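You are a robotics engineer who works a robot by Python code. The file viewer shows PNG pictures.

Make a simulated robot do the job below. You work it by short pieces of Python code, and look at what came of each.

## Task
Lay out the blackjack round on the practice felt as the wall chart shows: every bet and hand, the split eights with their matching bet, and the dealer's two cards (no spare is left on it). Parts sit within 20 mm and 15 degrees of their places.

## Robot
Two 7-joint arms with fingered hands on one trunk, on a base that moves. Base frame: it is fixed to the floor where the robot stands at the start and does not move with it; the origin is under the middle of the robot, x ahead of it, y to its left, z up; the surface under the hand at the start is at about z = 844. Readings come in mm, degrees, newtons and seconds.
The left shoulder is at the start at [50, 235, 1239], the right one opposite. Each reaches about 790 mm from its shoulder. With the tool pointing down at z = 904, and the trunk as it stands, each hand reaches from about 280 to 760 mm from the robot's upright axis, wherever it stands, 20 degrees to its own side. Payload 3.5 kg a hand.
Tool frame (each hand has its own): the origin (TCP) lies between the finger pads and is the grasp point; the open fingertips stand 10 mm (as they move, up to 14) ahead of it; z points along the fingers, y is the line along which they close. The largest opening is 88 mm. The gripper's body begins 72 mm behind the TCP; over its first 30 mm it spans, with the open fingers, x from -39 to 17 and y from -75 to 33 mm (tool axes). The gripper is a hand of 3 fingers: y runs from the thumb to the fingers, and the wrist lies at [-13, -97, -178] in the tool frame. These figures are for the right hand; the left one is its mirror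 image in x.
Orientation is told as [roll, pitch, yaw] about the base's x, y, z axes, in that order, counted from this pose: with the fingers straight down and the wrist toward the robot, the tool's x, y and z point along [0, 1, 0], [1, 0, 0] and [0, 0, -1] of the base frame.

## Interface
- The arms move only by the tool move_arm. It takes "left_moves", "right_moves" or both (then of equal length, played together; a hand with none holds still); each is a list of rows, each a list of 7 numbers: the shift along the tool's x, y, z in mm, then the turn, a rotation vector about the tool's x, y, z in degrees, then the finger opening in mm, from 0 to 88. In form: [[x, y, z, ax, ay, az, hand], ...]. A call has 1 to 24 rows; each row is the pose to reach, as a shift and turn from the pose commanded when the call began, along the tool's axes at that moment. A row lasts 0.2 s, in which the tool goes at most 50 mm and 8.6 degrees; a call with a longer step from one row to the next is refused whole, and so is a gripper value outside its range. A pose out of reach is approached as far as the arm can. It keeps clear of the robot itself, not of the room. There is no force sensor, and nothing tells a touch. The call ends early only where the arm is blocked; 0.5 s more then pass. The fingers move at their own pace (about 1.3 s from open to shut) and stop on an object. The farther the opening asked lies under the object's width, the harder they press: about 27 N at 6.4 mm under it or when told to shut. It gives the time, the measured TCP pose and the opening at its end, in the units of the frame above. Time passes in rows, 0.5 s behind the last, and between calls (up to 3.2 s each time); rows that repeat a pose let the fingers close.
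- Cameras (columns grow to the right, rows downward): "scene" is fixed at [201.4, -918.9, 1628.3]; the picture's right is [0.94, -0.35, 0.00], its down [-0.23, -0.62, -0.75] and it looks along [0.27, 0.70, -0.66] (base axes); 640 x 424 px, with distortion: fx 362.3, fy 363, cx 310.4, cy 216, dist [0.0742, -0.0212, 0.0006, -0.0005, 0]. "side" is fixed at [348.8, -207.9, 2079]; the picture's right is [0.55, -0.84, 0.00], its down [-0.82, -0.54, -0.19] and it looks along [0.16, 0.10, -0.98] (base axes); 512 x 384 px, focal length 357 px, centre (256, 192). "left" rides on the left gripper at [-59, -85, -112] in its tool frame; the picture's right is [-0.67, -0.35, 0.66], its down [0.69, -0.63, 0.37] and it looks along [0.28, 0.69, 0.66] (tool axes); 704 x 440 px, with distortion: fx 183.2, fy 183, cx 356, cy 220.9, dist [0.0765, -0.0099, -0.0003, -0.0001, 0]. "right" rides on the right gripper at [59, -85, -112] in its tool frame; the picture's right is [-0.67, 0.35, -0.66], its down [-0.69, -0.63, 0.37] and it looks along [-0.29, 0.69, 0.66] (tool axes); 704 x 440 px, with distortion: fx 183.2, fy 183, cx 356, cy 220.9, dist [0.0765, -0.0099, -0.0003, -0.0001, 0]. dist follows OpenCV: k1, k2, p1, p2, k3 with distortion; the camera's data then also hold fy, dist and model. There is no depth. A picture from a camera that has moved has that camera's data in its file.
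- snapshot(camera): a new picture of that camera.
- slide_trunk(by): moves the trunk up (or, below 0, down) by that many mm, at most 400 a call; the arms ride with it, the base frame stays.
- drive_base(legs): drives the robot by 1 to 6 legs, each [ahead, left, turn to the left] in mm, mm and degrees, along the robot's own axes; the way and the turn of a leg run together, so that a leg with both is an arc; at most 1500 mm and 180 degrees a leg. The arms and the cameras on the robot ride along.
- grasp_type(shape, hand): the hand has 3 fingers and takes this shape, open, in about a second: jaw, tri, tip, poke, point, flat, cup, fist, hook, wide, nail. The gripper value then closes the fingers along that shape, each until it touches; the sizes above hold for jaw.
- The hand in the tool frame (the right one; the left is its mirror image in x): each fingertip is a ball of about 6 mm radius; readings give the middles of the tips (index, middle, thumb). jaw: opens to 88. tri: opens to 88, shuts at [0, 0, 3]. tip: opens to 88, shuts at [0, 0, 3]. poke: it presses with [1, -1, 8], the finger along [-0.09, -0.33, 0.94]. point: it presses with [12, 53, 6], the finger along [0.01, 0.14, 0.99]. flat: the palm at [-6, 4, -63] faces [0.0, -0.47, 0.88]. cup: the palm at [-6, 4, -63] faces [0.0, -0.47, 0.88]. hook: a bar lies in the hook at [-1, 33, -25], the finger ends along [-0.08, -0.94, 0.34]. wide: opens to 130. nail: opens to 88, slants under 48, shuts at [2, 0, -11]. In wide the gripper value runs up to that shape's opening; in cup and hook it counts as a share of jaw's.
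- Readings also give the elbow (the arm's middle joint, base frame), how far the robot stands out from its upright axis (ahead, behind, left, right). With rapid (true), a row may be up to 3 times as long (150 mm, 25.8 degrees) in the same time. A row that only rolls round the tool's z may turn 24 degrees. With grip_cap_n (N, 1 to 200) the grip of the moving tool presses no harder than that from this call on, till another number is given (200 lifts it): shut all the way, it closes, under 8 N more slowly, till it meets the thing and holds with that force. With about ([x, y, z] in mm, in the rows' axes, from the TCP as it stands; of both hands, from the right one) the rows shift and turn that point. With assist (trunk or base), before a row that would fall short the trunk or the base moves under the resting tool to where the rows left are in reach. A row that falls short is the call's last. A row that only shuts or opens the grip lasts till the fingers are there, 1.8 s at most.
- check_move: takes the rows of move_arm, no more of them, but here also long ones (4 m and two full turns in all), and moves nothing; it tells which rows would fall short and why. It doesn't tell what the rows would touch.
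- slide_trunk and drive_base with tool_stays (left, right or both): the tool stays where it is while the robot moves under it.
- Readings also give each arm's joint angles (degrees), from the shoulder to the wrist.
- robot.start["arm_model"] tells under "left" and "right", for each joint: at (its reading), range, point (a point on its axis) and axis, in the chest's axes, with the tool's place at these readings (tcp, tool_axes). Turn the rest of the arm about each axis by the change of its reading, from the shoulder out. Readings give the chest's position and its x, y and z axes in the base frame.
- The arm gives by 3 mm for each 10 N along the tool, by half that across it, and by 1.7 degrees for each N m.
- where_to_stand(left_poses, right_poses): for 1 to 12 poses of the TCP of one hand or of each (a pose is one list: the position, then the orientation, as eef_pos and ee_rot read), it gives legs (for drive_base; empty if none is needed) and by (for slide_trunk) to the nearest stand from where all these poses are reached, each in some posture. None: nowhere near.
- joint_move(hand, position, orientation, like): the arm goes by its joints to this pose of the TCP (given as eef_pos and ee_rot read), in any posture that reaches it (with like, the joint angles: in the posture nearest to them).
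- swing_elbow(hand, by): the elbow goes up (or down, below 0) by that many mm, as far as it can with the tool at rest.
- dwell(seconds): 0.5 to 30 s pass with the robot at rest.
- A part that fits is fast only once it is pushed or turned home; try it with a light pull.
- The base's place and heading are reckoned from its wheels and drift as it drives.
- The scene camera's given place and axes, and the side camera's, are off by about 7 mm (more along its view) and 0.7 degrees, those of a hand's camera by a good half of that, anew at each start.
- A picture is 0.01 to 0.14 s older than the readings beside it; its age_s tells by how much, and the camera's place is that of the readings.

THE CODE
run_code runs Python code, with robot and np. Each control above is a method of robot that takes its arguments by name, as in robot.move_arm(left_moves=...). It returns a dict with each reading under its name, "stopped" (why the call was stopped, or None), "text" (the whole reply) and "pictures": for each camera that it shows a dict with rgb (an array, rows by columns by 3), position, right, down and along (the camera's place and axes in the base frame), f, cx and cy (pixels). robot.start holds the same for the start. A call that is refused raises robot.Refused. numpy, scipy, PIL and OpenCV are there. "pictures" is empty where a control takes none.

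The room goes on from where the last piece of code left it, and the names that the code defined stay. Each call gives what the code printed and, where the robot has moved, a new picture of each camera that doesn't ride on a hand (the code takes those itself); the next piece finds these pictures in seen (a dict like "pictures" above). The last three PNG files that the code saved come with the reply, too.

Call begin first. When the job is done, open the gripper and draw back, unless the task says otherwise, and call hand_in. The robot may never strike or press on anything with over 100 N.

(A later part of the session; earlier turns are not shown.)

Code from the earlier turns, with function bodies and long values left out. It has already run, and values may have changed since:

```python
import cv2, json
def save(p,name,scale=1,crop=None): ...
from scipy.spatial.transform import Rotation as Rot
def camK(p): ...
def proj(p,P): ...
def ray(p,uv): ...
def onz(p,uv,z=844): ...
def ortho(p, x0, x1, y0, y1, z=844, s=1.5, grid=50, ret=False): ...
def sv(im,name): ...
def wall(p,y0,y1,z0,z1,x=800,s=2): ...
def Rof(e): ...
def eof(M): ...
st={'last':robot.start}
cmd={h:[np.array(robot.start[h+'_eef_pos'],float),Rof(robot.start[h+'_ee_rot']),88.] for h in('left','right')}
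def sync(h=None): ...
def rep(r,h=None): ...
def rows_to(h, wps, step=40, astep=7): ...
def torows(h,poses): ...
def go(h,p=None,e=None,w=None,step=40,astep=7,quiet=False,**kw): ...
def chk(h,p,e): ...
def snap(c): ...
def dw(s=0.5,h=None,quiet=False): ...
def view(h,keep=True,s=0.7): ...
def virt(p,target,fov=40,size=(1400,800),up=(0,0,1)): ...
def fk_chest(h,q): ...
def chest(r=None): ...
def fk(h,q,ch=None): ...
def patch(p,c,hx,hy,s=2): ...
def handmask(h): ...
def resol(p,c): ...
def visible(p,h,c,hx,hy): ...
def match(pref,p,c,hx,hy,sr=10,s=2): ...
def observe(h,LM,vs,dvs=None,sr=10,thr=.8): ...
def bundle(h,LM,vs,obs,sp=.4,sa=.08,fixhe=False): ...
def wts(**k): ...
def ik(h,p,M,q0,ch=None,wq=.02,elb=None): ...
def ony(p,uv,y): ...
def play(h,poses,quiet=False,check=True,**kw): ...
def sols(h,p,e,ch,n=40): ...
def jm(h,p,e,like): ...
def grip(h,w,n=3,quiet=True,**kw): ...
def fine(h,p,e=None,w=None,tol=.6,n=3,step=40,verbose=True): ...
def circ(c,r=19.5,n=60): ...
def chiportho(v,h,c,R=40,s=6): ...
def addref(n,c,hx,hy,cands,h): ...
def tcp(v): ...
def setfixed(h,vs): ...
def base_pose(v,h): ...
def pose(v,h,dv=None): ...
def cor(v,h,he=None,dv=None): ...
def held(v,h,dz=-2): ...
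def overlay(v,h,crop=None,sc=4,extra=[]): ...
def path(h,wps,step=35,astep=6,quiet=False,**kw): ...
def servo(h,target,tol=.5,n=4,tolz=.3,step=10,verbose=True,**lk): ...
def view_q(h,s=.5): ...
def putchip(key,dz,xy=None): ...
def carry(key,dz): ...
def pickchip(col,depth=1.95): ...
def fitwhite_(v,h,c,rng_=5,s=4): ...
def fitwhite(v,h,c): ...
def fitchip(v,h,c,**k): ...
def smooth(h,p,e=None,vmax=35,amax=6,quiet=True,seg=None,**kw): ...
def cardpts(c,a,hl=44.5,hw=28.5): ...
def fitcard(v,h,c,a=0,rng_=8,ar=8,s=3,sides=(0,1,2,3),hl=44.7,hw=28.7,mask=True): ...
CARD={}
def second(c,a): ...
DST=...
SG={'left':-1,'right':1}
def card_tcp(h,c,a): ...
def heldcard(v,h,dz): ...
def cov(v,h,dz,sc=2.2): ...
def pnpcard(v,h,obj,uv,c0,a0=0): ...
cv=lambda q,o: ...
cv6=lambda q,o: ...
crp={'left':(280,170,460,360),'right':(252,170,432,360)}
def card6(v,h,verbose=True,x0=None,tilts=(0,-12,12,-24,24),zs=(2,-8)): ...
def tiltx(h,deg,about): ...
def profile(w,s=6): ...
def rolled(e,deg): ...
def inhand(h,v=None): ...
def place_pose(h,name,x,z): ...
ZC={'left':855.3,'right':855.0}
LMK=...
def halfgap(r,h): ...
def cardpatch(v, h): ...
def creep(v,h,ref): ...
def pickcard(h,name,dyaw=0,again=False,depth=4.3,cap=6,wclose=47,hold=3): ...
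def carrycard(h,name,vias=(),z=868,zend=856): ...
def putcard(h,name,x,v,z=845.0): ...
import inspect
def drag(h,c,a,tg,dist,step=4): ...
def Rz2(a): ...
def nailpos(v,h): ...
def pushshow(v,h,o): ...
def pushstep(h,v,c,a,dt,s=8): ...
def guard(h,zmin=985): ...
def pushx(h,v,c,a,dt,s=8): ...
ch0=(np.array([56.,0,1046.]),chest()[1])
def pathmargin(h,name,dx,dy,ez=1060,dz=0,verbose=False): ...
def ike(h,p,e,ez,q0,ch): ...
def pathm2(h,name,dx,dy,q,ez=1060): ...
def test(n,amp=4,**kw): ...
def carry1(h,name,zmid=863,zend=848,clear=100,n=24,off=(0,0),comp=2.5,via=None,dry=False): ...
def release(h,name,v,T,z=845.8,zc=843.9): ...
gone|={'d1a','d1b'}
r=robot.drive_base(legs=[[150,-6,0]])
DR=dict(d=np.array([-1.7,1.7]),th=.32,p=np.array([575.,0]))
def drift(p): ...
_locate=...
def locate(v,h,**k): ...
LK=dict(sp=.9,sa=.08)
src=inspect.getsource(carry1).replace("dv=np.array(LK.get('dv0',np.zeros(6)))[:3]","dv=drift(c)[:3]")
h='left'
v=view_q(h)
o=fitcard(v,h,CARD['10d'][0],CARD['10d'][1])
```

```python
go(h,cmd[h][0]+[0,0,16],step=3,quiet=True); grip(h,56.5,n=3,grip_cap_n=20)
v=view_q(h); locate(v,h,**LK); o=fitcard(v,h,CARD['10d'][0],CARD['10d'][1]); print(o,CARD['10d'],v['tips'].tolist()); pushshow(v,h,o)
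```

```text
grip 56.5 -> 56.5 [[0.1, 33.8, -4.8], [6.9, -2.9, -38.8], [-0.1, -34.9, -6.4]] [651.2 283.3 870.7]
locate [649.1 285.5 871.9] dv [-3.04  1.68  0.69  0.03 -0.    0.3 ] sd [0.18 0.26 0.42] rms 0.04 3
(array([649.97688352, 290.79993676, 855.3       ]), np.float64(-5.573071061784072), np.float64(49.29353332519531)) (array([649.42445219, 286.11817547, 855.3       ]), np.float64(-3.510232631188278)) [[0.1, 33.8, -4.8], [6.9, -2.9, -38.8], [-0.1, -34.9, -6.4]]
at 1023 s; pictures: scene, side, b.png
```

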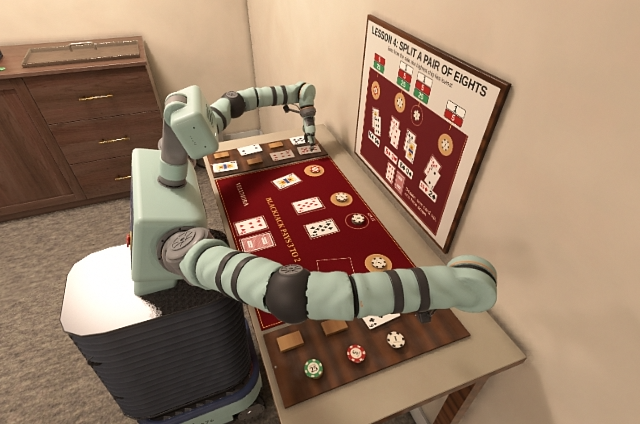

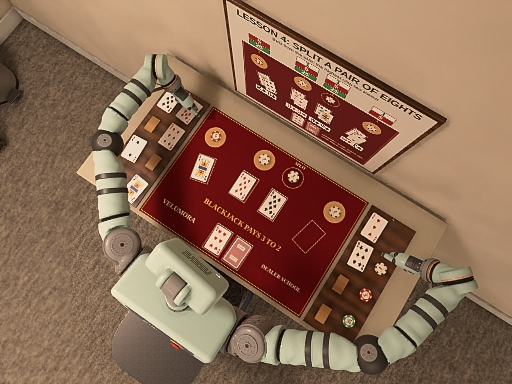

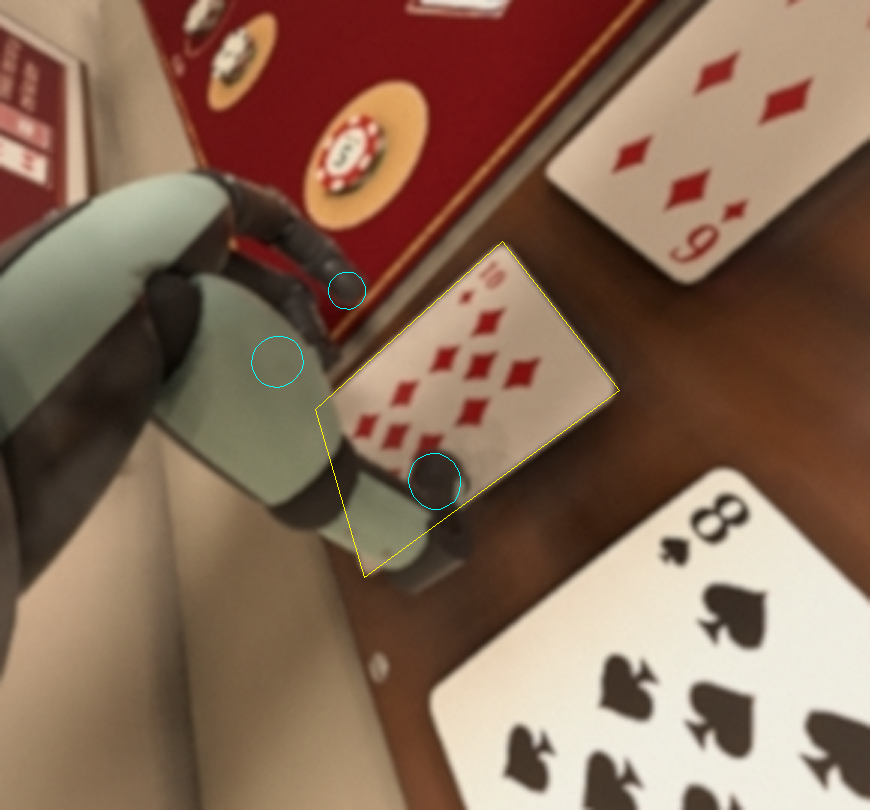

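```python
def approach(h,name,again=False,depth=3.7):
    c,a=CARD[name]; e=[0,0,a+90*SG[h]]; M=Rof(e); off=np.array([-.2*SG[h],-.5,0]); dr=drift(c)[:3]
    if not again: smooth(h,np.r_[(c-M@off)[:2],890]-dr,e,quiet=False)
    if not 33.4<halfgap(st['last'],h)<35.8: grip(h,50,n=2); grip(h,56.5,n=3)
    smooth(h,np.r_[(c-M@off)[:2],871]-dr,e,vmax=12)
    v=view_q(h); locate(v,h,**LK); o=fitcard(v,h,c,a,rng_=6,ar=4); print('card',o,v['w'],v['tips'].tolist()); assert o[2]>30
    CARD[name]=(o[0],o[1]); gone.update(LMK[name])
    e=[0,0,o[1]+90*SG[h]]; M=Rof(e); tg=o[0]-M@off; tg[2]=ZC[h]-depth
    go(h,cmd[h][0]+tg+[0,0,8]-pose(v,h)[0],M,step=6,quiet=True)
    v=servo(h,tg+[0,0,8],tol=.6,tolz=1,n=3,verbose=False,**LK)
    go(h,cmd[h][0]+tg-pose(v,h)[0],step=3.5,quiet=True)
    v=servo(h,tg,tol=.9,tolz=.5,n=2,**LK)
    x,s=inhand(h,v); sv(overlay(v,h,crop=crp[h],sc=4,extra=[st['E']]),'a.png'); return x,v
def closelift(h,cap=6,wclose=47,hold=3,lift=6):
    ims=[]
    grip(h,wclose,n=3,grip_cap_n=cap)
    x,s=inhand(h); ims.append(overlay(st['v'],h,crop=crp[h],sc=3.6,extra=[st['E']])); hg=halfgap(st['last'],h); w=st['last'][h+'_width']; print('halfgap',hg,'w',w)
    st['ref']=cardpatch(st['v'],h)
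    if w>48.6 and hg<30.8:
        go(h,cmd[h][0]+[0,0,lift],step=1.5,check=False,quiet=True,grip_cap_n=hold)
        x,s=inhand(h); ims.append(overlay(st['v'],h,crop=crp[h],sc=3.6,extra=[st['E']])); print('lifted',locate(st['v'],h,verbose=False,**LK)); creep(st['v'],h,st['ref'])
    sv(np.hstack(ims),'a.png'); return x
CARD['10d']=(o[0],o[1])
x,v=approach(h,'10d',again=True)
```

```text
locate [650.1 289.8 872.5] dv [-3.07  2.12  0.12  0.01  0.01  0.21] sd [0.08 0.07 0.22] rms 0.1 3
card (array([649.70320088, 290.56061697, 855.3       ]), np.float64(-5.671156743366678), np.float64(49.685516357421875)) 56.5 [[0.1, 33.8, -4.8], [6.9, -2.9, -38.8], [-0.1, -34.9, -6.4]]
  servo [649.46 290.21 852.  ] err [-0.   -0.13 -0.4 ] cmd [652.5 288.2 850. ]
t 1027.2 card6 [ 0.5  0.2 -3.6 -0.1  0.4 -0.1] score 61 finger edge [28.7 -3.6] thumb edge [-28.3  -3.6] w 56.5
at 1027 s; pictures: scene, side, a.png
```

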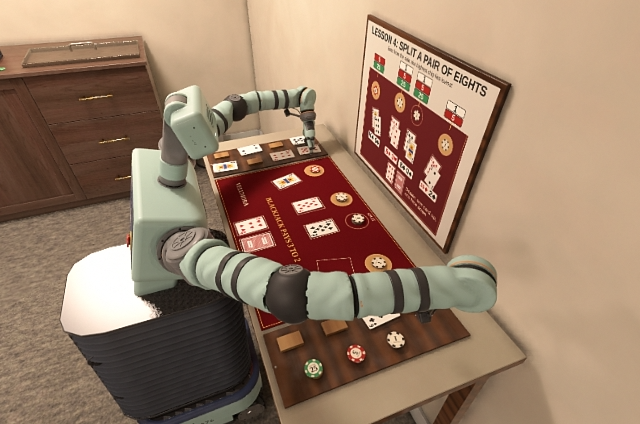

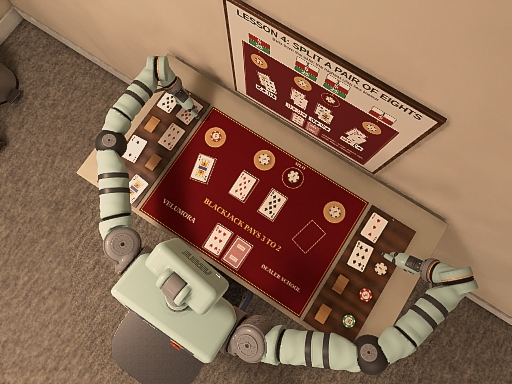

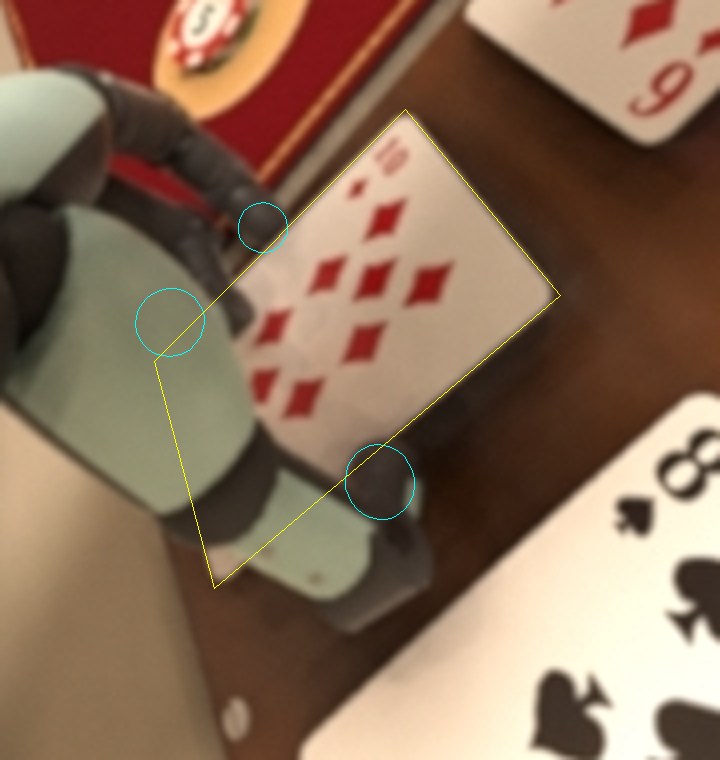

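```python
x=closelift(h)
```

```text
grip 47 -> 54.1 [[0.1, 29.2, -7.0], [6.4, -3.4, -46.9], [0.4, -29.6, -8.1]] [651.6 287.7 852.8]
t 1029.0 card6 [ 0.5 -1.3 -2.6  0.6 -1.   0.1] score 54 finger edge [27.2 -2.3] thumb edge [-29.8  -2.9] w 54.1
halfgap 29.4 w 54.1
t 1030.8 card6 [ 0.8 -0.6 -3.1  0.2 -2.5 -0.5] score 47 finger edge [27.9 -3. ] thumb edge [-29.1  -3.2] w 50.3
lifted [649.43705506 289.9946036  857.80265452]
  t 1030.8 creep mm (centre, end, thumb side, finger side) [[-0.79, 1.34], [-0.83, 2.81], [-0.59, 1.25], [-1.01, 2.16]] cc 0.991 w 50.3 [[-0.1, 28.8, -9.5], [-0.3, -29.7, -9.7]]
at 1031 s; pictures: scene, side, a.png
```

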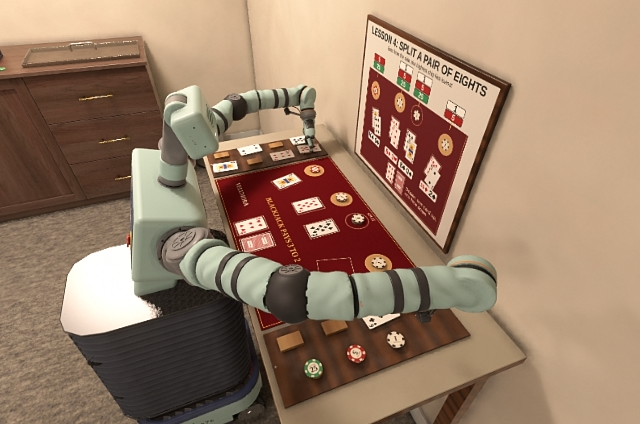

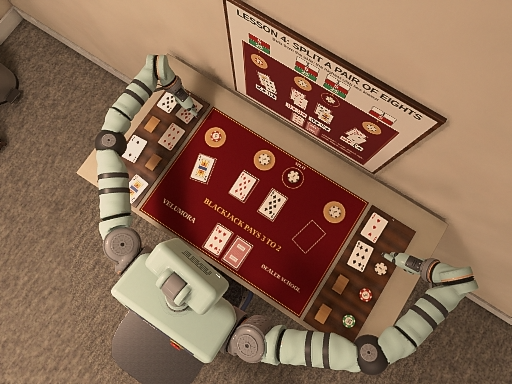

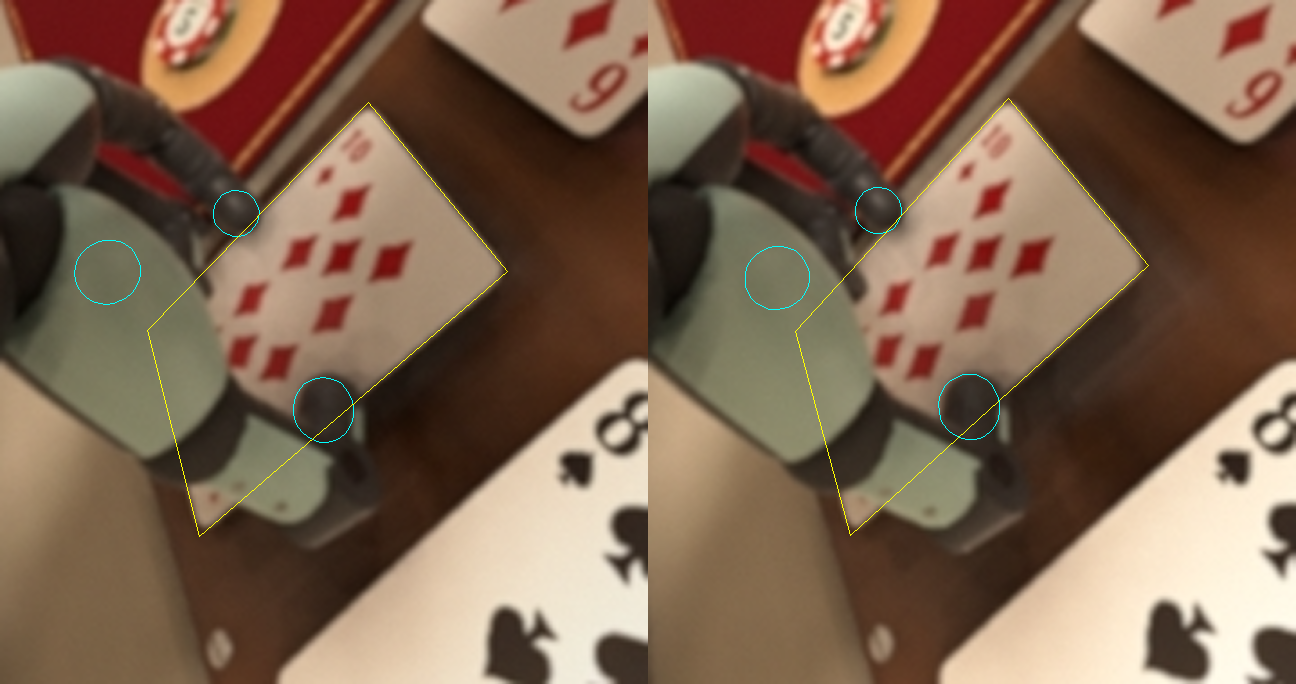

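```python
st['holding']=True
grip(h,43,n=2,grip_cap_n=3)
v=view_q(h); creep(v,h,st['ref']); ref=cardpatch(v,h); P0=cmd[h][0].copy()
ps=[(P0+[6*np.sin(2*np.pi*i/8),0,2-2*np.cos(2*np.pi*i/8)],cmd[h][1],cmd[h][2]) for i in range(1,25)]
r=play(h,ps,quiet=True); print(r['time_s'],r['left_width'],r['left_fingertips'])
v=view_q(h); creep(v,h,ref); x,s=inhand(h,v); sv(overlay(v,h,crop=crp[h],sc=4,extra=[st['E']]),'a.png')
```

```text
grip 43 -> 50.3 [[-0.1, 28.8, -9.5], [5.9, -2.9, -45.4], [-0.3, -29.7, -9.7]] [652.7 289.4 858.1]
  t 1031.8 creep mm (centre, end, thumb side, finger side) [[-0.78, 1.35], [-0.85, 2.8], [-0.58, 1.25], [-1.02, 2.16]] cc 0.992 w 50.3 [[-0.1, 28.8, -9.5], [-0.3, -29.7, -9.7]]
1037.0 50.7 [[-0.1, 28.8, -9.5], [5.9, -2.9, -45.4], [-0.3, -29.7, -9.7]]
  t 1037.5 creep mm (centre, end, thumb side, finger side) [[-0.02, -0.06], [-0.09, 0.1], [-0.07, -0.04], [-0.01, -0.0]] cc 0.997 w 50.7 [[-0.1, 28.8, -9.5], [-0.3, -29.7, -9.7]]
t 1037.5 card6 [ 0.7 -0.9 -3.5  0.1 -3.  -0.5] score 46 finger edge [27.6 -3.5] thumb edge [-29.4  -3.6] w 50.7
at 1037 s; pictures: scene, side, a.png
```

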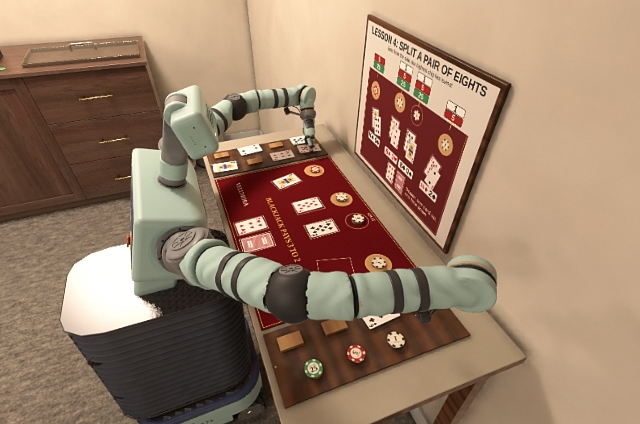

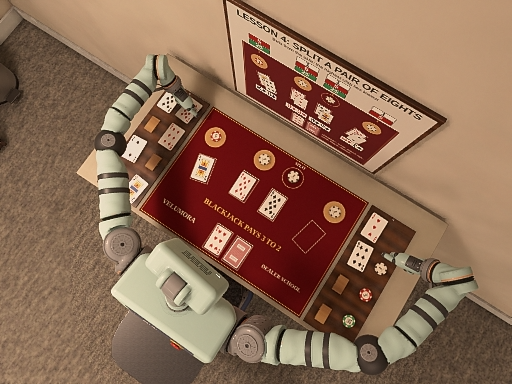

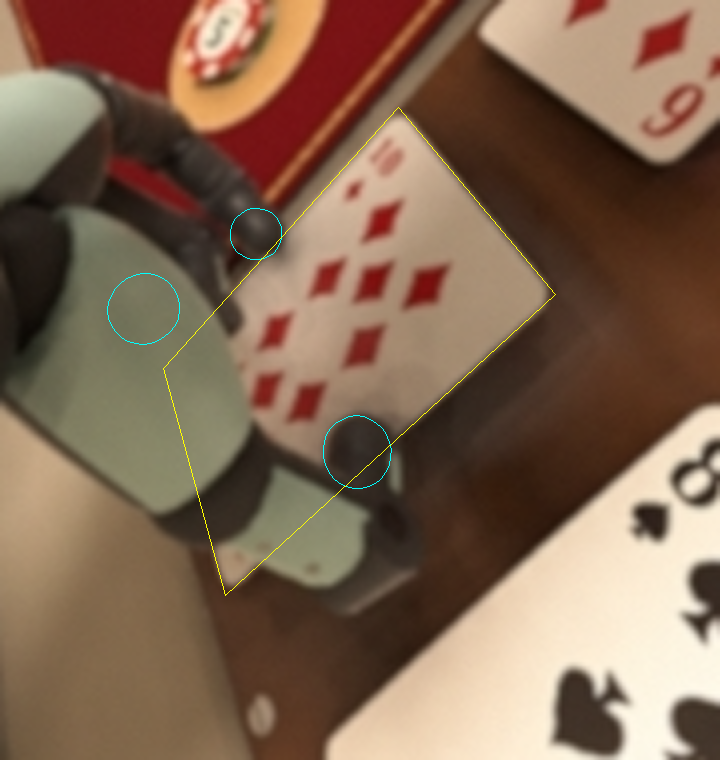

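```python
def carry1(h,name,zmid=863,zend=848,clear=100,n=24,off=(0,0),comp=1.5,via=None,dry=False,ramp=4,dyaw=0):
    c,a=DST[name]; e=[0,0,a+dyaw+90*SG[h]]; M1=Rof(e); p0,M0,w=cmd[h]
    dv=drift(c)[:3]
    T=np.r_[c,zend]+M1@[-off[0],comp-off[1],0]-dv
    rv=Rot.from_matrix(M0.T@M1).as_rotvec(); D=np.linalg.norm((T-p0)[:2]); poses=[]
    k=np.arange(n); vel=np.minimum(1,np.minimum(k/(ramp+1),(n-k-.5)/(ramp+1))); S=np.cumsum(vel)/vel.sum()
    for i,s in enumerate(S):
        p=p0+(T-p0)*s
        if via is not None: p=p+np.r_[via,0]*np.sin(np.pi*s)
        d=s*D; p[2]=p0[2]+(zmid-p0[2])*min(1,(i+1)/2) if d<clear else zmid+(zend-zmid)*np.clip((d-clear)/(D-clear),0,1)**2
        poses.append((p,M0@Rot.from_rotvec(rv*s).as_matrix(),w))
    if dry: print(robot.check_move(**{h+'_moves':torows(h,poses)})['text'],'max step',np.diff(S).max()*D); return poses
    r=play(h,poses,quiet=True); print(r[h+'_eef_pos'],'w',r[h+'_width'],r[h+'_fingertips'],r[h+'_joint angles'],r[h+'_elbow'])
    return T+dv
def arrive(h,name,ref,zc=843.9):
    v=view_q(h); d=creep(v,h,ref); locate(v,h,**LK); x,s=inhand(h,v)
    cx=(230,130,520,400) if h=='left' else (192,130,482,400)
    sv(overlay(v,h,crop=cx,sc=3,extra=[cardpts(np.r_[DST[name][0],zc],DST[name][1])]),'b.png'); return v
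ps=carry1(h,'10d',zmid=866,clear=330,dry=True)
T=carry1(h,'10d',zmid=866,clear=330,off=(.6,-.5),zend=849); print(T)
v=arrive(h,'10d',ref)
```

```text
every row is in reach
left fingertips at the last pose, as now bent (base frame): [[495.0, -342.0, 858.0], [509.0, -313.0, 894.0], [509.0, -285.0, 858.0]] max step 33.558322061982615
[501.3, -314.3, 849.7] w 43.8 [[0.3, 28.7, -11.4], [7.8, -3.5, -38.6], [0.0, -28.3, -12.3]] [115.9, 12.4, -80.5, 66.5, -79.9, 61.6, 130.6] [448.5, 50.8, 1052.1]
[ 501.83397877 -313.29543832  849.        ]
  t 1043.6 creep mm (centre, end, thumb side, finger side) [[49.14, 23.82], [-69.17, 17.56], [52.4, 47.89], [-12.27, -2.6]] cc 0.57 w 43.8 [[0.3, 28.7, -11.4], [0.0, -28.3, -12.3]]
locate [ 501.9 -312.7  850.1] dv [-0.38  1.44 -0.07 -0.    0.06  0.38] sd [0.19 0.34 0.37] rms 0.1 2
t 1043.6 card6 [-0.8 -3.8 -1.9 -0.8 -2.4  2.6] score 20 finger edge [24.6 -2.3] thumb edge [-32.3  -1.5] w 43.8
at 1044 s; pictures: scene, side, b.png
```

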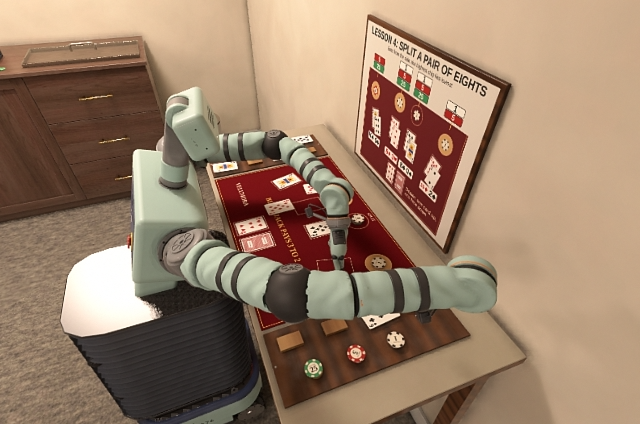

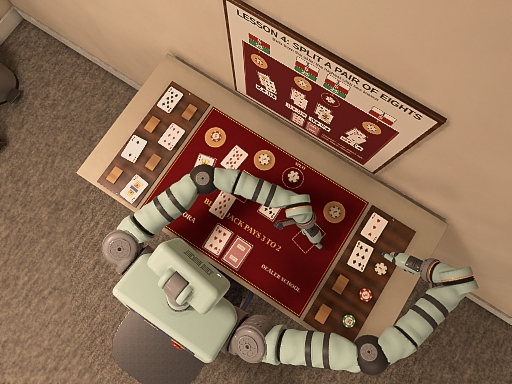

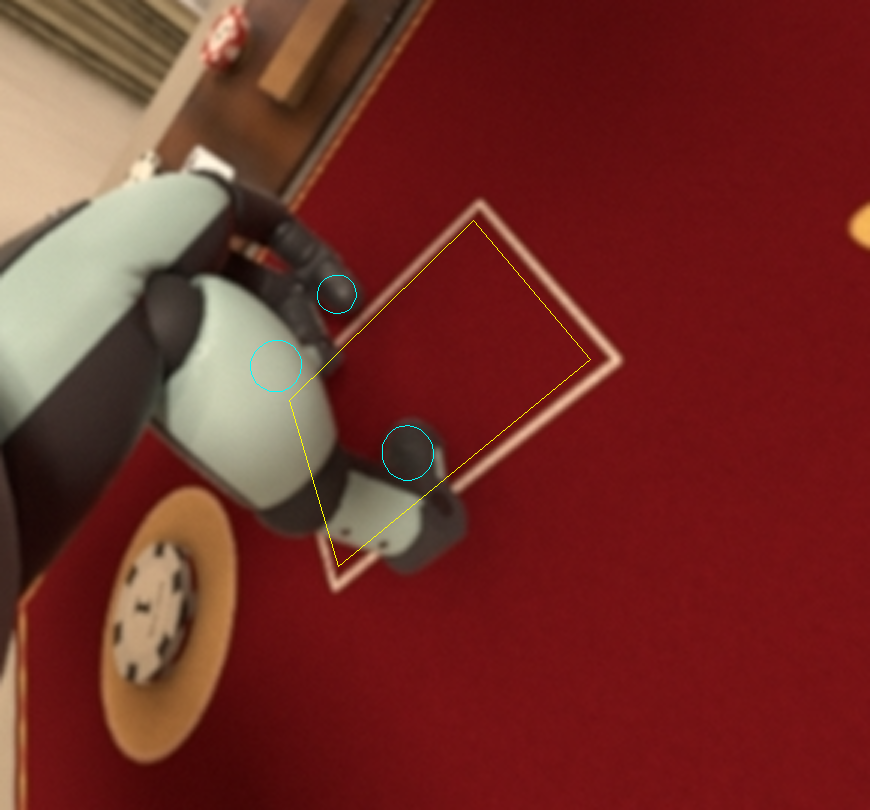

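```python
st['holding']=False
smooth(h,cmd[h][0]+[0,0,70],vmax=25)
smooth(h,[540,0,960],[0,0,-95],vmax=40,quiet=False)
smooth(h,[560,300,970],[0,0,-92],vmax=40,quiet=False)
p=snap('side'); q=snap('scene')
sv(np.vstack([ortho(p,240,740,-420,300,s=1.6),ortho(q,240,740,-420,300,s=1.6)]),'a.png')
v=view_q(h); locate(v,h,**LK); sv(cv2.resize(v['rgb'],None,fx=2,fy=2,interpolation=cv2.INTER_CUBIC),'b.png')
```

```text
left [538.5, 0.9, 962.4] [-0.2, -0.2, -95.2] w 43.8 q [112.5, 69.1, -73.5, 102.2, -72.5, 77.1, 118.9] elbow [391.5, 326.9, 1109.4]
left [560.6, 300.6, 972.4] [0.1, -0.4, -91.8] w 43.8 q [104.9, 93.8, -77.6, 76.7, -76.2, 112.8, 62.6] elbow [286.0, 410.6, 1107.2]
locate [556.4 301.3 971. ] dv [-3.48  1.29 -0.93 -0.04 -0.02  0.19] sd [0.21 0.16 0.21] rms 0.07 6
at 1053 s; pictures: scene, side, a.png, b.png
```

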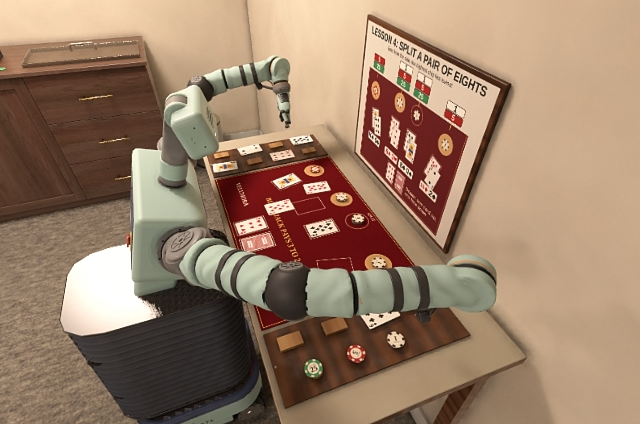

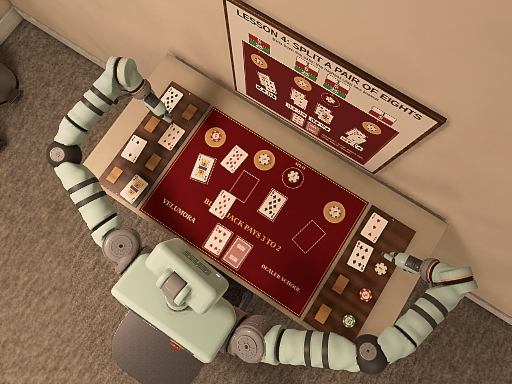

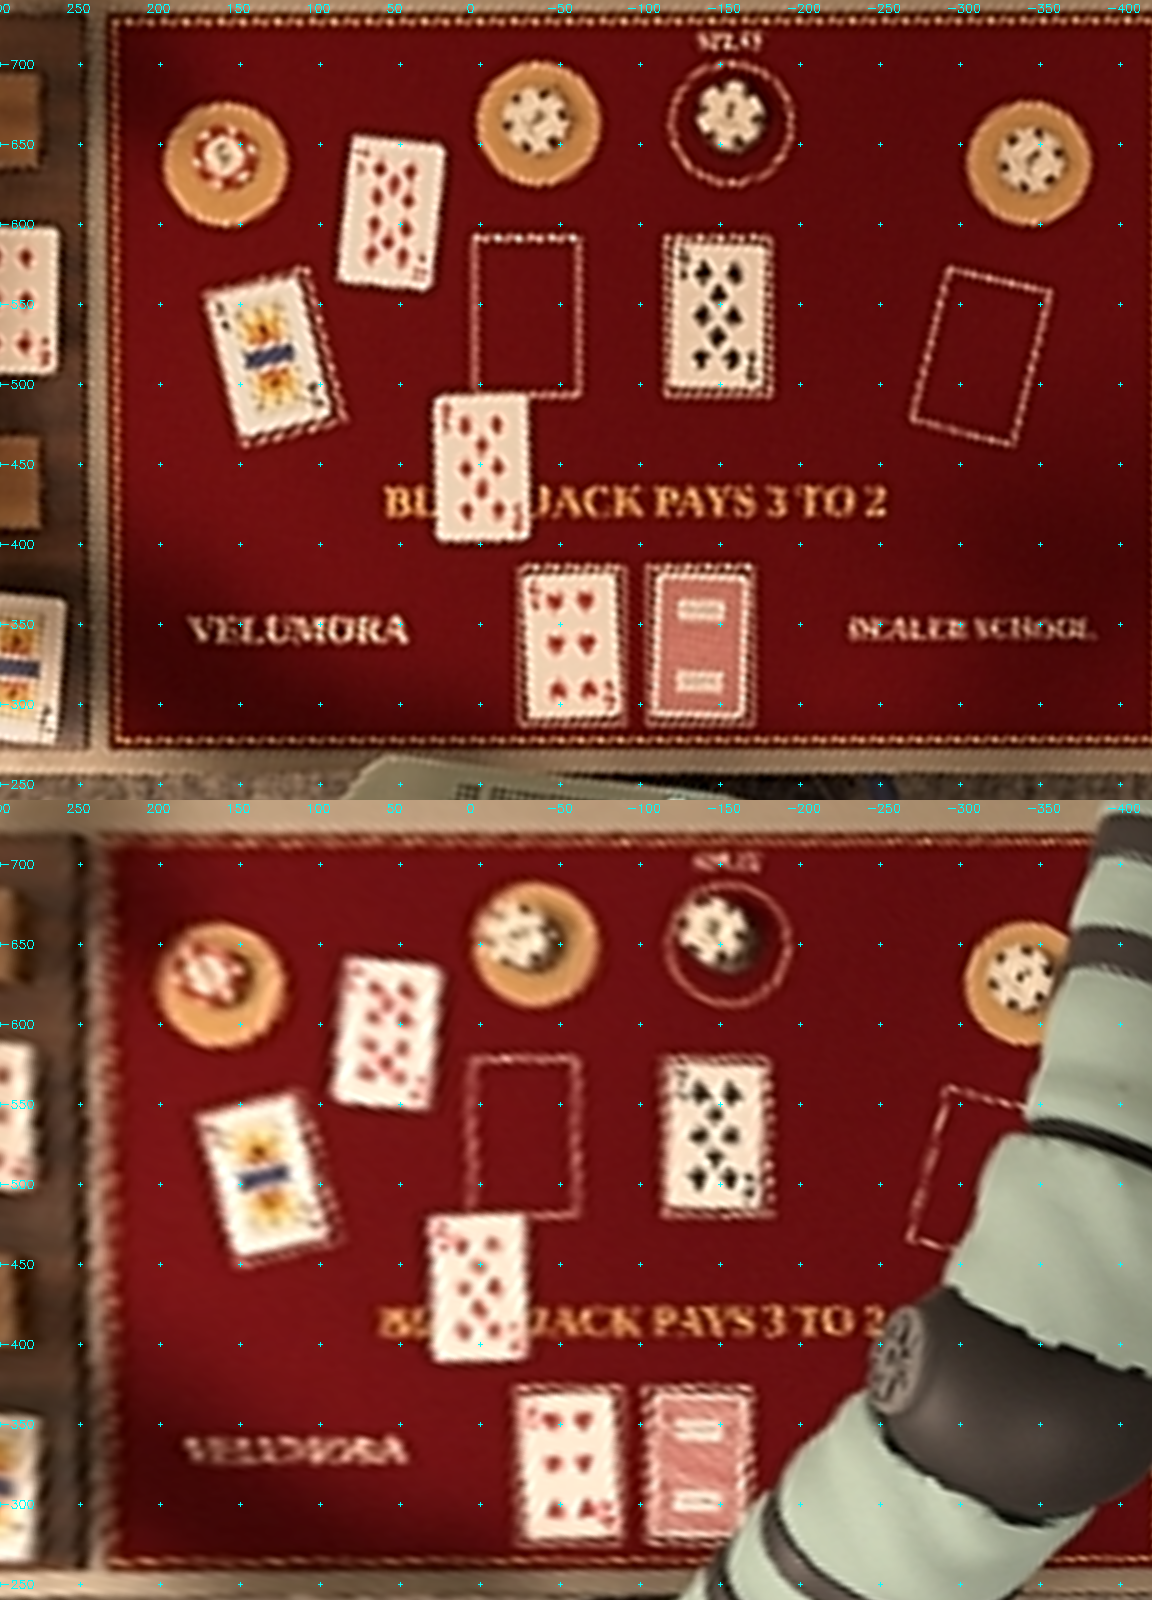

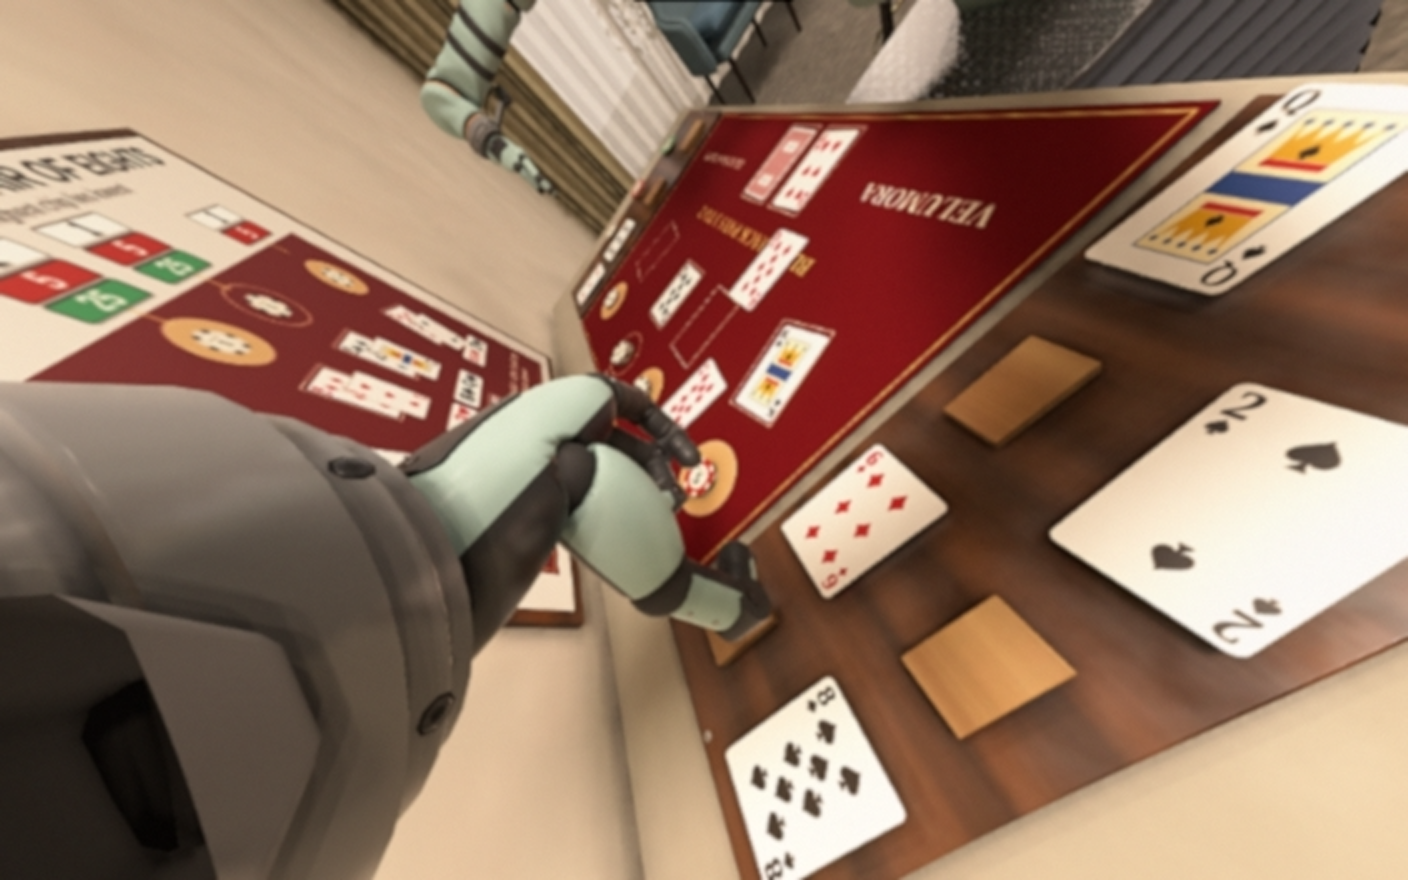

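```python
print(st['last']['chest position'],st['last']['trunk travel left (down, up)'])
for dx,dy in [(-50,-100),(-30,-100)]:
    chx=(ch0[0]+[dx,dy,0],ch0[1]); q=np.array([90,70,-70,90,-80,80,100.])
    for p,yw in [((435,8,843),-90),((382,-57,843),-90),((480,-57,843),-90),((635,35,843),-115),((470,20,843),-100),((425,-305,843),-90),((372,-330,843),-95),((455,-330,843),-104)]:
        q,er,m,el=ike('left',p,[0,0,yw],1060,q,chx); print(dx,p,np.round(q),round(er,1),round(m),np.round(el))
```

```text
[98.8, -85.2, 1020.2] [-110.0, 345.0]
-50 (435, 8, 843) [ 90.  68. -74. 110. -84.  59. 127.] 0.0 34 [ 289.  341. 1060.]
-50 (382, -57, 843) [ 93.  62. -77. 120. -97.  54. 151.] 0.0 21 [ 312.  312. 1060.]
-50 (480, -57, 843) [ 97.  54. -79.  96. -83.  59. 127.] 0.0 45 [ 335.  276. 1060.]
-50 (635, 35, 843) [102.  25. -82.  11. -85. 115.  35.] 23.8 9 [ 369.  127. 1039.]
-50 (470, 20, 843) [ 92.  64. -76.  96. -76.  69. 103.] 0.0 48 [ 305.  321. 1060.]
-50 (425, -305, 843) [109.  15. -83.  73. -91.  53. 153.] 0.0 19 [ 362.   66. 1060.]
-50 (372, -330, 843) [110.  12. -82.  78. -95.  53. 157.] 0.0 15 [ 357.   48. 1060.]
-50 (455, -330, 843) [113.   3. -88.  44. -66.  64. 111.] 0.0 26 [ 339.    2. 1060.]
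-30 (435, 8, 843) [ 89.  70. -73. 115. -86.  58. 131.] 0.0 29 [ 301.  349. 1060.]
-30 (382, -57, 843) [  93.   63.  -77.  125. -100.   53.  155.] 0.0 17 [ 329.  317. 1060.]
-30 (480, -57, 843) [ 96.  56. -78. 101. -85.  57. 132.] 0.0 40 [ 349.  286. 1060.]
-30 (635, 35, 843) [102.  25. -82.  11. -87. 118.  33.] 8.7 9 [ 389.  126. 1037.]
-30 (470, 20, 843) [ 91.  66. -75. 102. -78.  67. 107.] 0.0 42 [ 317.  332. 1060.]
-30 (425, -305, 843) [109.  16. -82.  78. -96.  52. 159.] 0.0 13 [ 383.   71. 1060.]
-30 (372, -330, 843) [110.  12. -82.  82. -99.  52. 163.] 0.0 9 [ 378.   49. 1060.]
-30 (455, -330, 843) [112.   6. -85.  53. -72.  61. 119.] 0.0 29 [ 366.   17. 1060.]
at 1053 s; pictures: none, as the robot has not moved
```

```python
NL={'right':np.array([.3,-28.5,-3.2]),'left':np.array([-.3,-28.5,-3.2])}
def nailpos(v,h): T,M=pose(v,h); return T+M@NL[h]
def Mtilt(yaw): return Rof([0,0,yaw])@Rot.from_euler('x',-5,degrees=True).as_matrix()
SIDE={'y-':np.array([0,-1.]),'y+':np.array([0,1.]),'x+':np.array([1.,0]),'x-':np.array([-1.,0])}
PS={}
def seecard(h,c,a,rng_=6,ar=8,v=None):
    if v is None: v=view_q(h); locate(v,h,verbose=False,**LK)
    o=fitcard(v,h,c,a,rng_=rng_,ar=ar); return v,o
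def setnail(h,c,a,side,yaw,d=0,gap=9,press=1.9):
    u=SIDE[side]; t=np.array([-u[1],u[0]]); half=28.5 if u[1] else 44.5; M=Mtilt(yaw)
    def tg(c,a,z): return np.r_[c[:2]+Rz2(a)@(-u*(half+gap)+t*d),z]-M@NL[h]
    P=tg(c,a,843.4+28); smooth(h,P-drift(P)[:3],M,vmax=25,quiet=False)
    v,o=seecard(h,c,a,rng_=10,ar=10); print('card',np.round(o[0][:2],1),round(o[1],1),round(o[2])); assert o[2]>35; c,a=o[0],o[1]
    smooth(h,cmd[h][0]+tg(c,a,843.4+5)-pose(v,h)[0],M,vmax=10)
    v=servo(h,tg(c,a,843.4+5),tol=1.8,tolz=1,n=1,verbose=False,**LK)
    go(h,cmd[h][0]+[0,0,843.4-press-nailpos(v,h)[2]],step=1.5,quiet=True)
    v,o=seecard(h,c,a,rng_=4,ar=4); n=nailpos(v,h); print('nail down',np.round(n,1),'in card',np.round(Rz2(o[1]).T@(n[:2]-o[0][:2]),1),'card',np.round(o[0][:2],1),round(o[1],1),round(o[2]))
    PS.update(v=v,c=o[0],a=o[1],side=side); pushshow(v,h,o)
def pushrun(h,goal,aw=0,nmax=8,s=9,kx=.6,amax=6,dfix=None):
    u=SIDE[PS['side']]; t=np.array([-u[1],u[0]]); half=28.5 if u[1] else 44.5; dmax=32 if u[1] else 20
    for i in range(nmax):
        v,c,a=PS['v'],PS['c'],PS['a']; R=Rz2(a); g=np.array(goal)-c[:2]; rem=g@(R@u)
        if rem<1.2: return True
        e=g@(Rz2(aw)@t); ad=aw+np.clip(kx*e,-amax,amax)*min(1,rem/40); ea=a-ad
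        d=0 if abs(ea)<1.5 else np.sign(ea)*min(dmax,(9 if u[1] else 5)+1.6*abs(ea))
        if dfix is not None: d=dfix
        r=R.T@(nailpos(v,h)[:2]-c[:2]); gap=max(0,-(r@u)-half-3.2); adv=min(s,rem)
        m=R@(u*(adv+gap)+t*np.clip(d-r@t,-7,7))
        go(h,cmd[h][0]+[m[0],m[1],0],step=3,quiet=True,check=False)
        v,o=seecard(h,c+np.r_[R@u*adv*.7,0],a); n=nailpos(v,h); r=Rz2(o[1]).T@(n[:2]-o[0][:2])
        el=st['last'][h+'_elbow']
        print('card',np.round(o[0][:2],1),round(o[1],1),'want',round(ad,1),'sc',round(o[2]),'nail back',round(-(r@u)-half,1),'side',round(r@t,1),'z',round(n[2],1),'elb',round(el[2]))
        PS.update(v=v,c=o[0],a=o[1]); pushshow(v,h,o)
        if -(r@u)-half<-1 or o[2]<30 or el[2]<990: print('STOP'); return False
        if n[2]>843.9: go(h,cmd[h][0]+[0,0,-.6],quiet=True,check=False)
    return None
def nailoff(h,up=30):
    u=Rz2(PS['a'])@SIDE[PS['side']]
    go(h,cmd[h][0]+np.r_[-4*u,1],step=4,quiet=True,check=False); go(h,cmd[h][0]+[0,0,8],step=4,quiet=True,check=False); smooth(h,cmd[h][0]+[0,0,up-9],vmax=15)
h='left'; grip(h,47,n=2,grip_cap_n=20); gone|={'black','jack'}
smooth(h,[450,120,920],[0,0,-90],vmax=35)
setnail(h,np.array([435,1,843.9]),0,'y-',-90)
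```

```text
grip 47 -> 46.5 [[-0.7, 30.5, -10.6], [7.8, -3.5, -38.6], [0.6, -29.7, -12.0]] [560.7 300.2 972.3]
left [435.8, 8.9, 871.5] [0.2, -4.8, -90.0] w 46.6 q [101.7, 82.1, -79.0, 133.4, -79.2, 47.3, 143.1] elbow [338.5, 382.8, 1089.7]
card [433.1  -0.8] 0.5 80
nail down [433.3  36.7 842.7] in card [ 0.7 37.4] card [433.2  -0.7] 1.0 62
at 1063 s; pictures: scene, side, b.png
```

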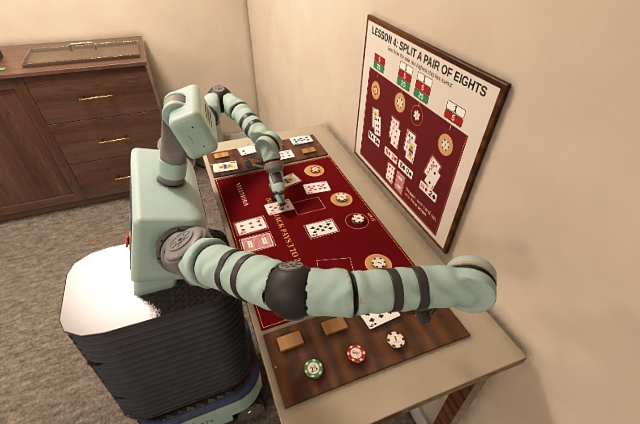

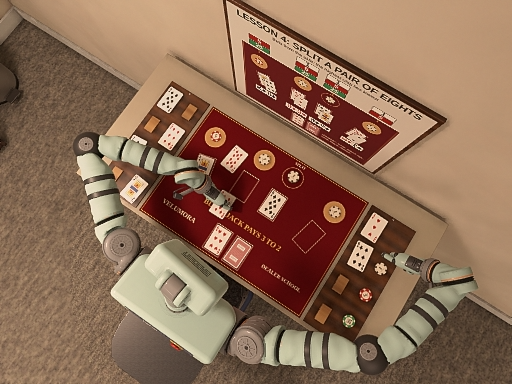

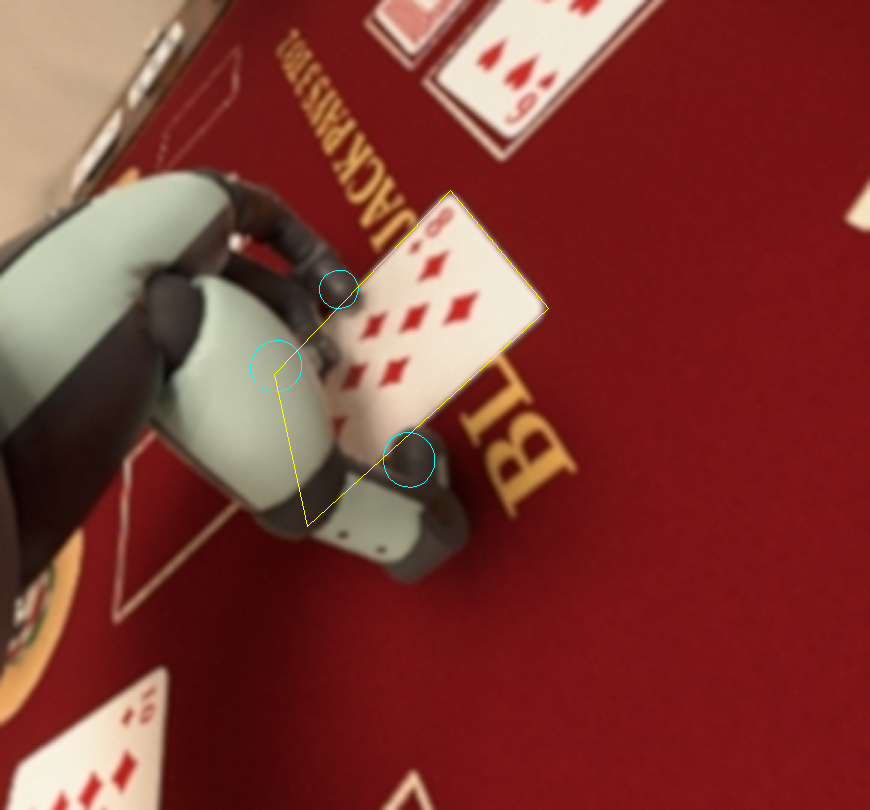

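```python
ok=pushrun(h,(433,-28),0,nmax=5)
C8d=(PS['c'],PS['a'])
if ok:
    nailoff(h)
    setnail(h,np.array([594,57,843.9]),-5,'y-',-95,d=-15)
```

```text
card [433.7  -8.6] 0.7 want -0.1 sc 56 nail back 1.7 side 0.5 z 842.7 elb 1072
card [433.7 -17. ] 0.9 want -0.2 sc 56 nail back 1.6 side 0.0 z 843.1 elb 1075
card [433.1 -25.3] -0.0 want -0.1 sc 57 nail back 1.1 side -0.6 z 843.0 elb 1074
card [433.5 -29.4] -1.5 want -0.0 sc 59 nail back 1.9 side -0.8 z 842.5 elb 1073
left [581.9, 65.6, 871.9] [0.0, -5.2, -95.1] w 48.0 q [98.5, 72.2, -76.9, 94.3, -65.8, 71.4, 98.0] elbow [377.1, 354.1, 1065.0]
card [591.7  55.1] -6.8 73
locate: none
locate: none
locate: none
nail down [582.1  93.8 842.7] in card [-13.   37.2] card [591.   55.4] -6.2 51
at 1079 s; pictures: scene, side, b.png
```

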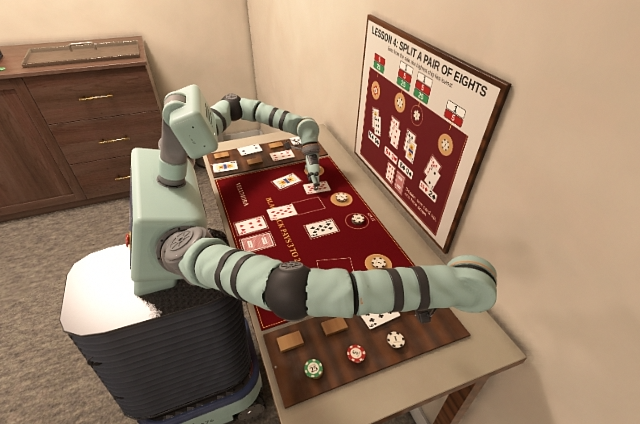

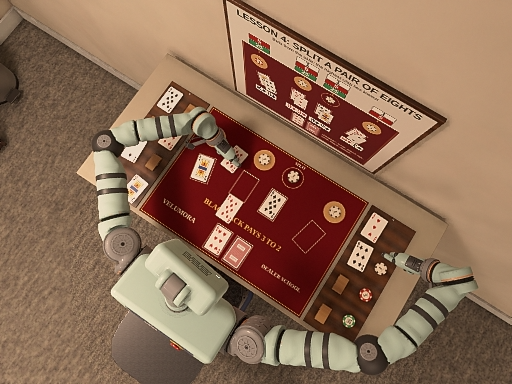

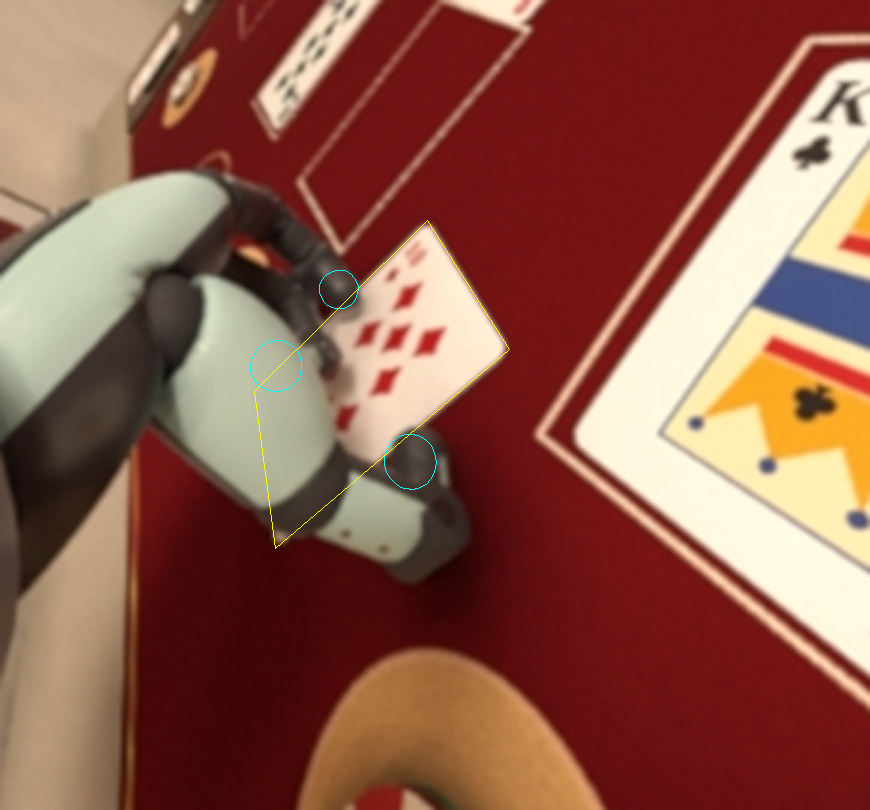

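```python
ok=pushrun(h,(591,45),1,nmax=4,s=4,kx=0)
print(ok)
nailoff(h)
setnail(h,PS['c'],PS['a'],'x-',-108,d=-4)
```

```text
locate: none
card [591.2  53.8] -5.4 want 1.0 sc 42 nail back 1.5 side -20.2 z 843.6 elb 1053
locate: none
card [590.6  49.3] -4.2 want 1.0 sc 41 nail back 3.1 side -18.7 z 844.3 elb 1049
locate: none
card [591.3  48.1] -3.1 want 1.0 sc 43 nail back 1.1 side -17.3 z 843.1 elb 1048
card [591.4  42.3] -3.5 want 1.0 sc 42 nail back 2.7 side -15.5 z 843.4 elb 1050
None
left [637.1, 13.5, 872.4] [0.0, -5.2, -108.0] w 48.1 q [103.7, 52.5, -79.2, 67.1, -68.2, 89.1, 76.4] elbow [435.1, 268.2, 1056.0]
card [591.4  42.1] -2.7 170
locate: none
locate: none
nail down [645.3  46.2 843.1] in card [53.4  4.8] card [591.8  43.8] -2.6 155
at 1093 s; pictures: scene, side, b.png
```

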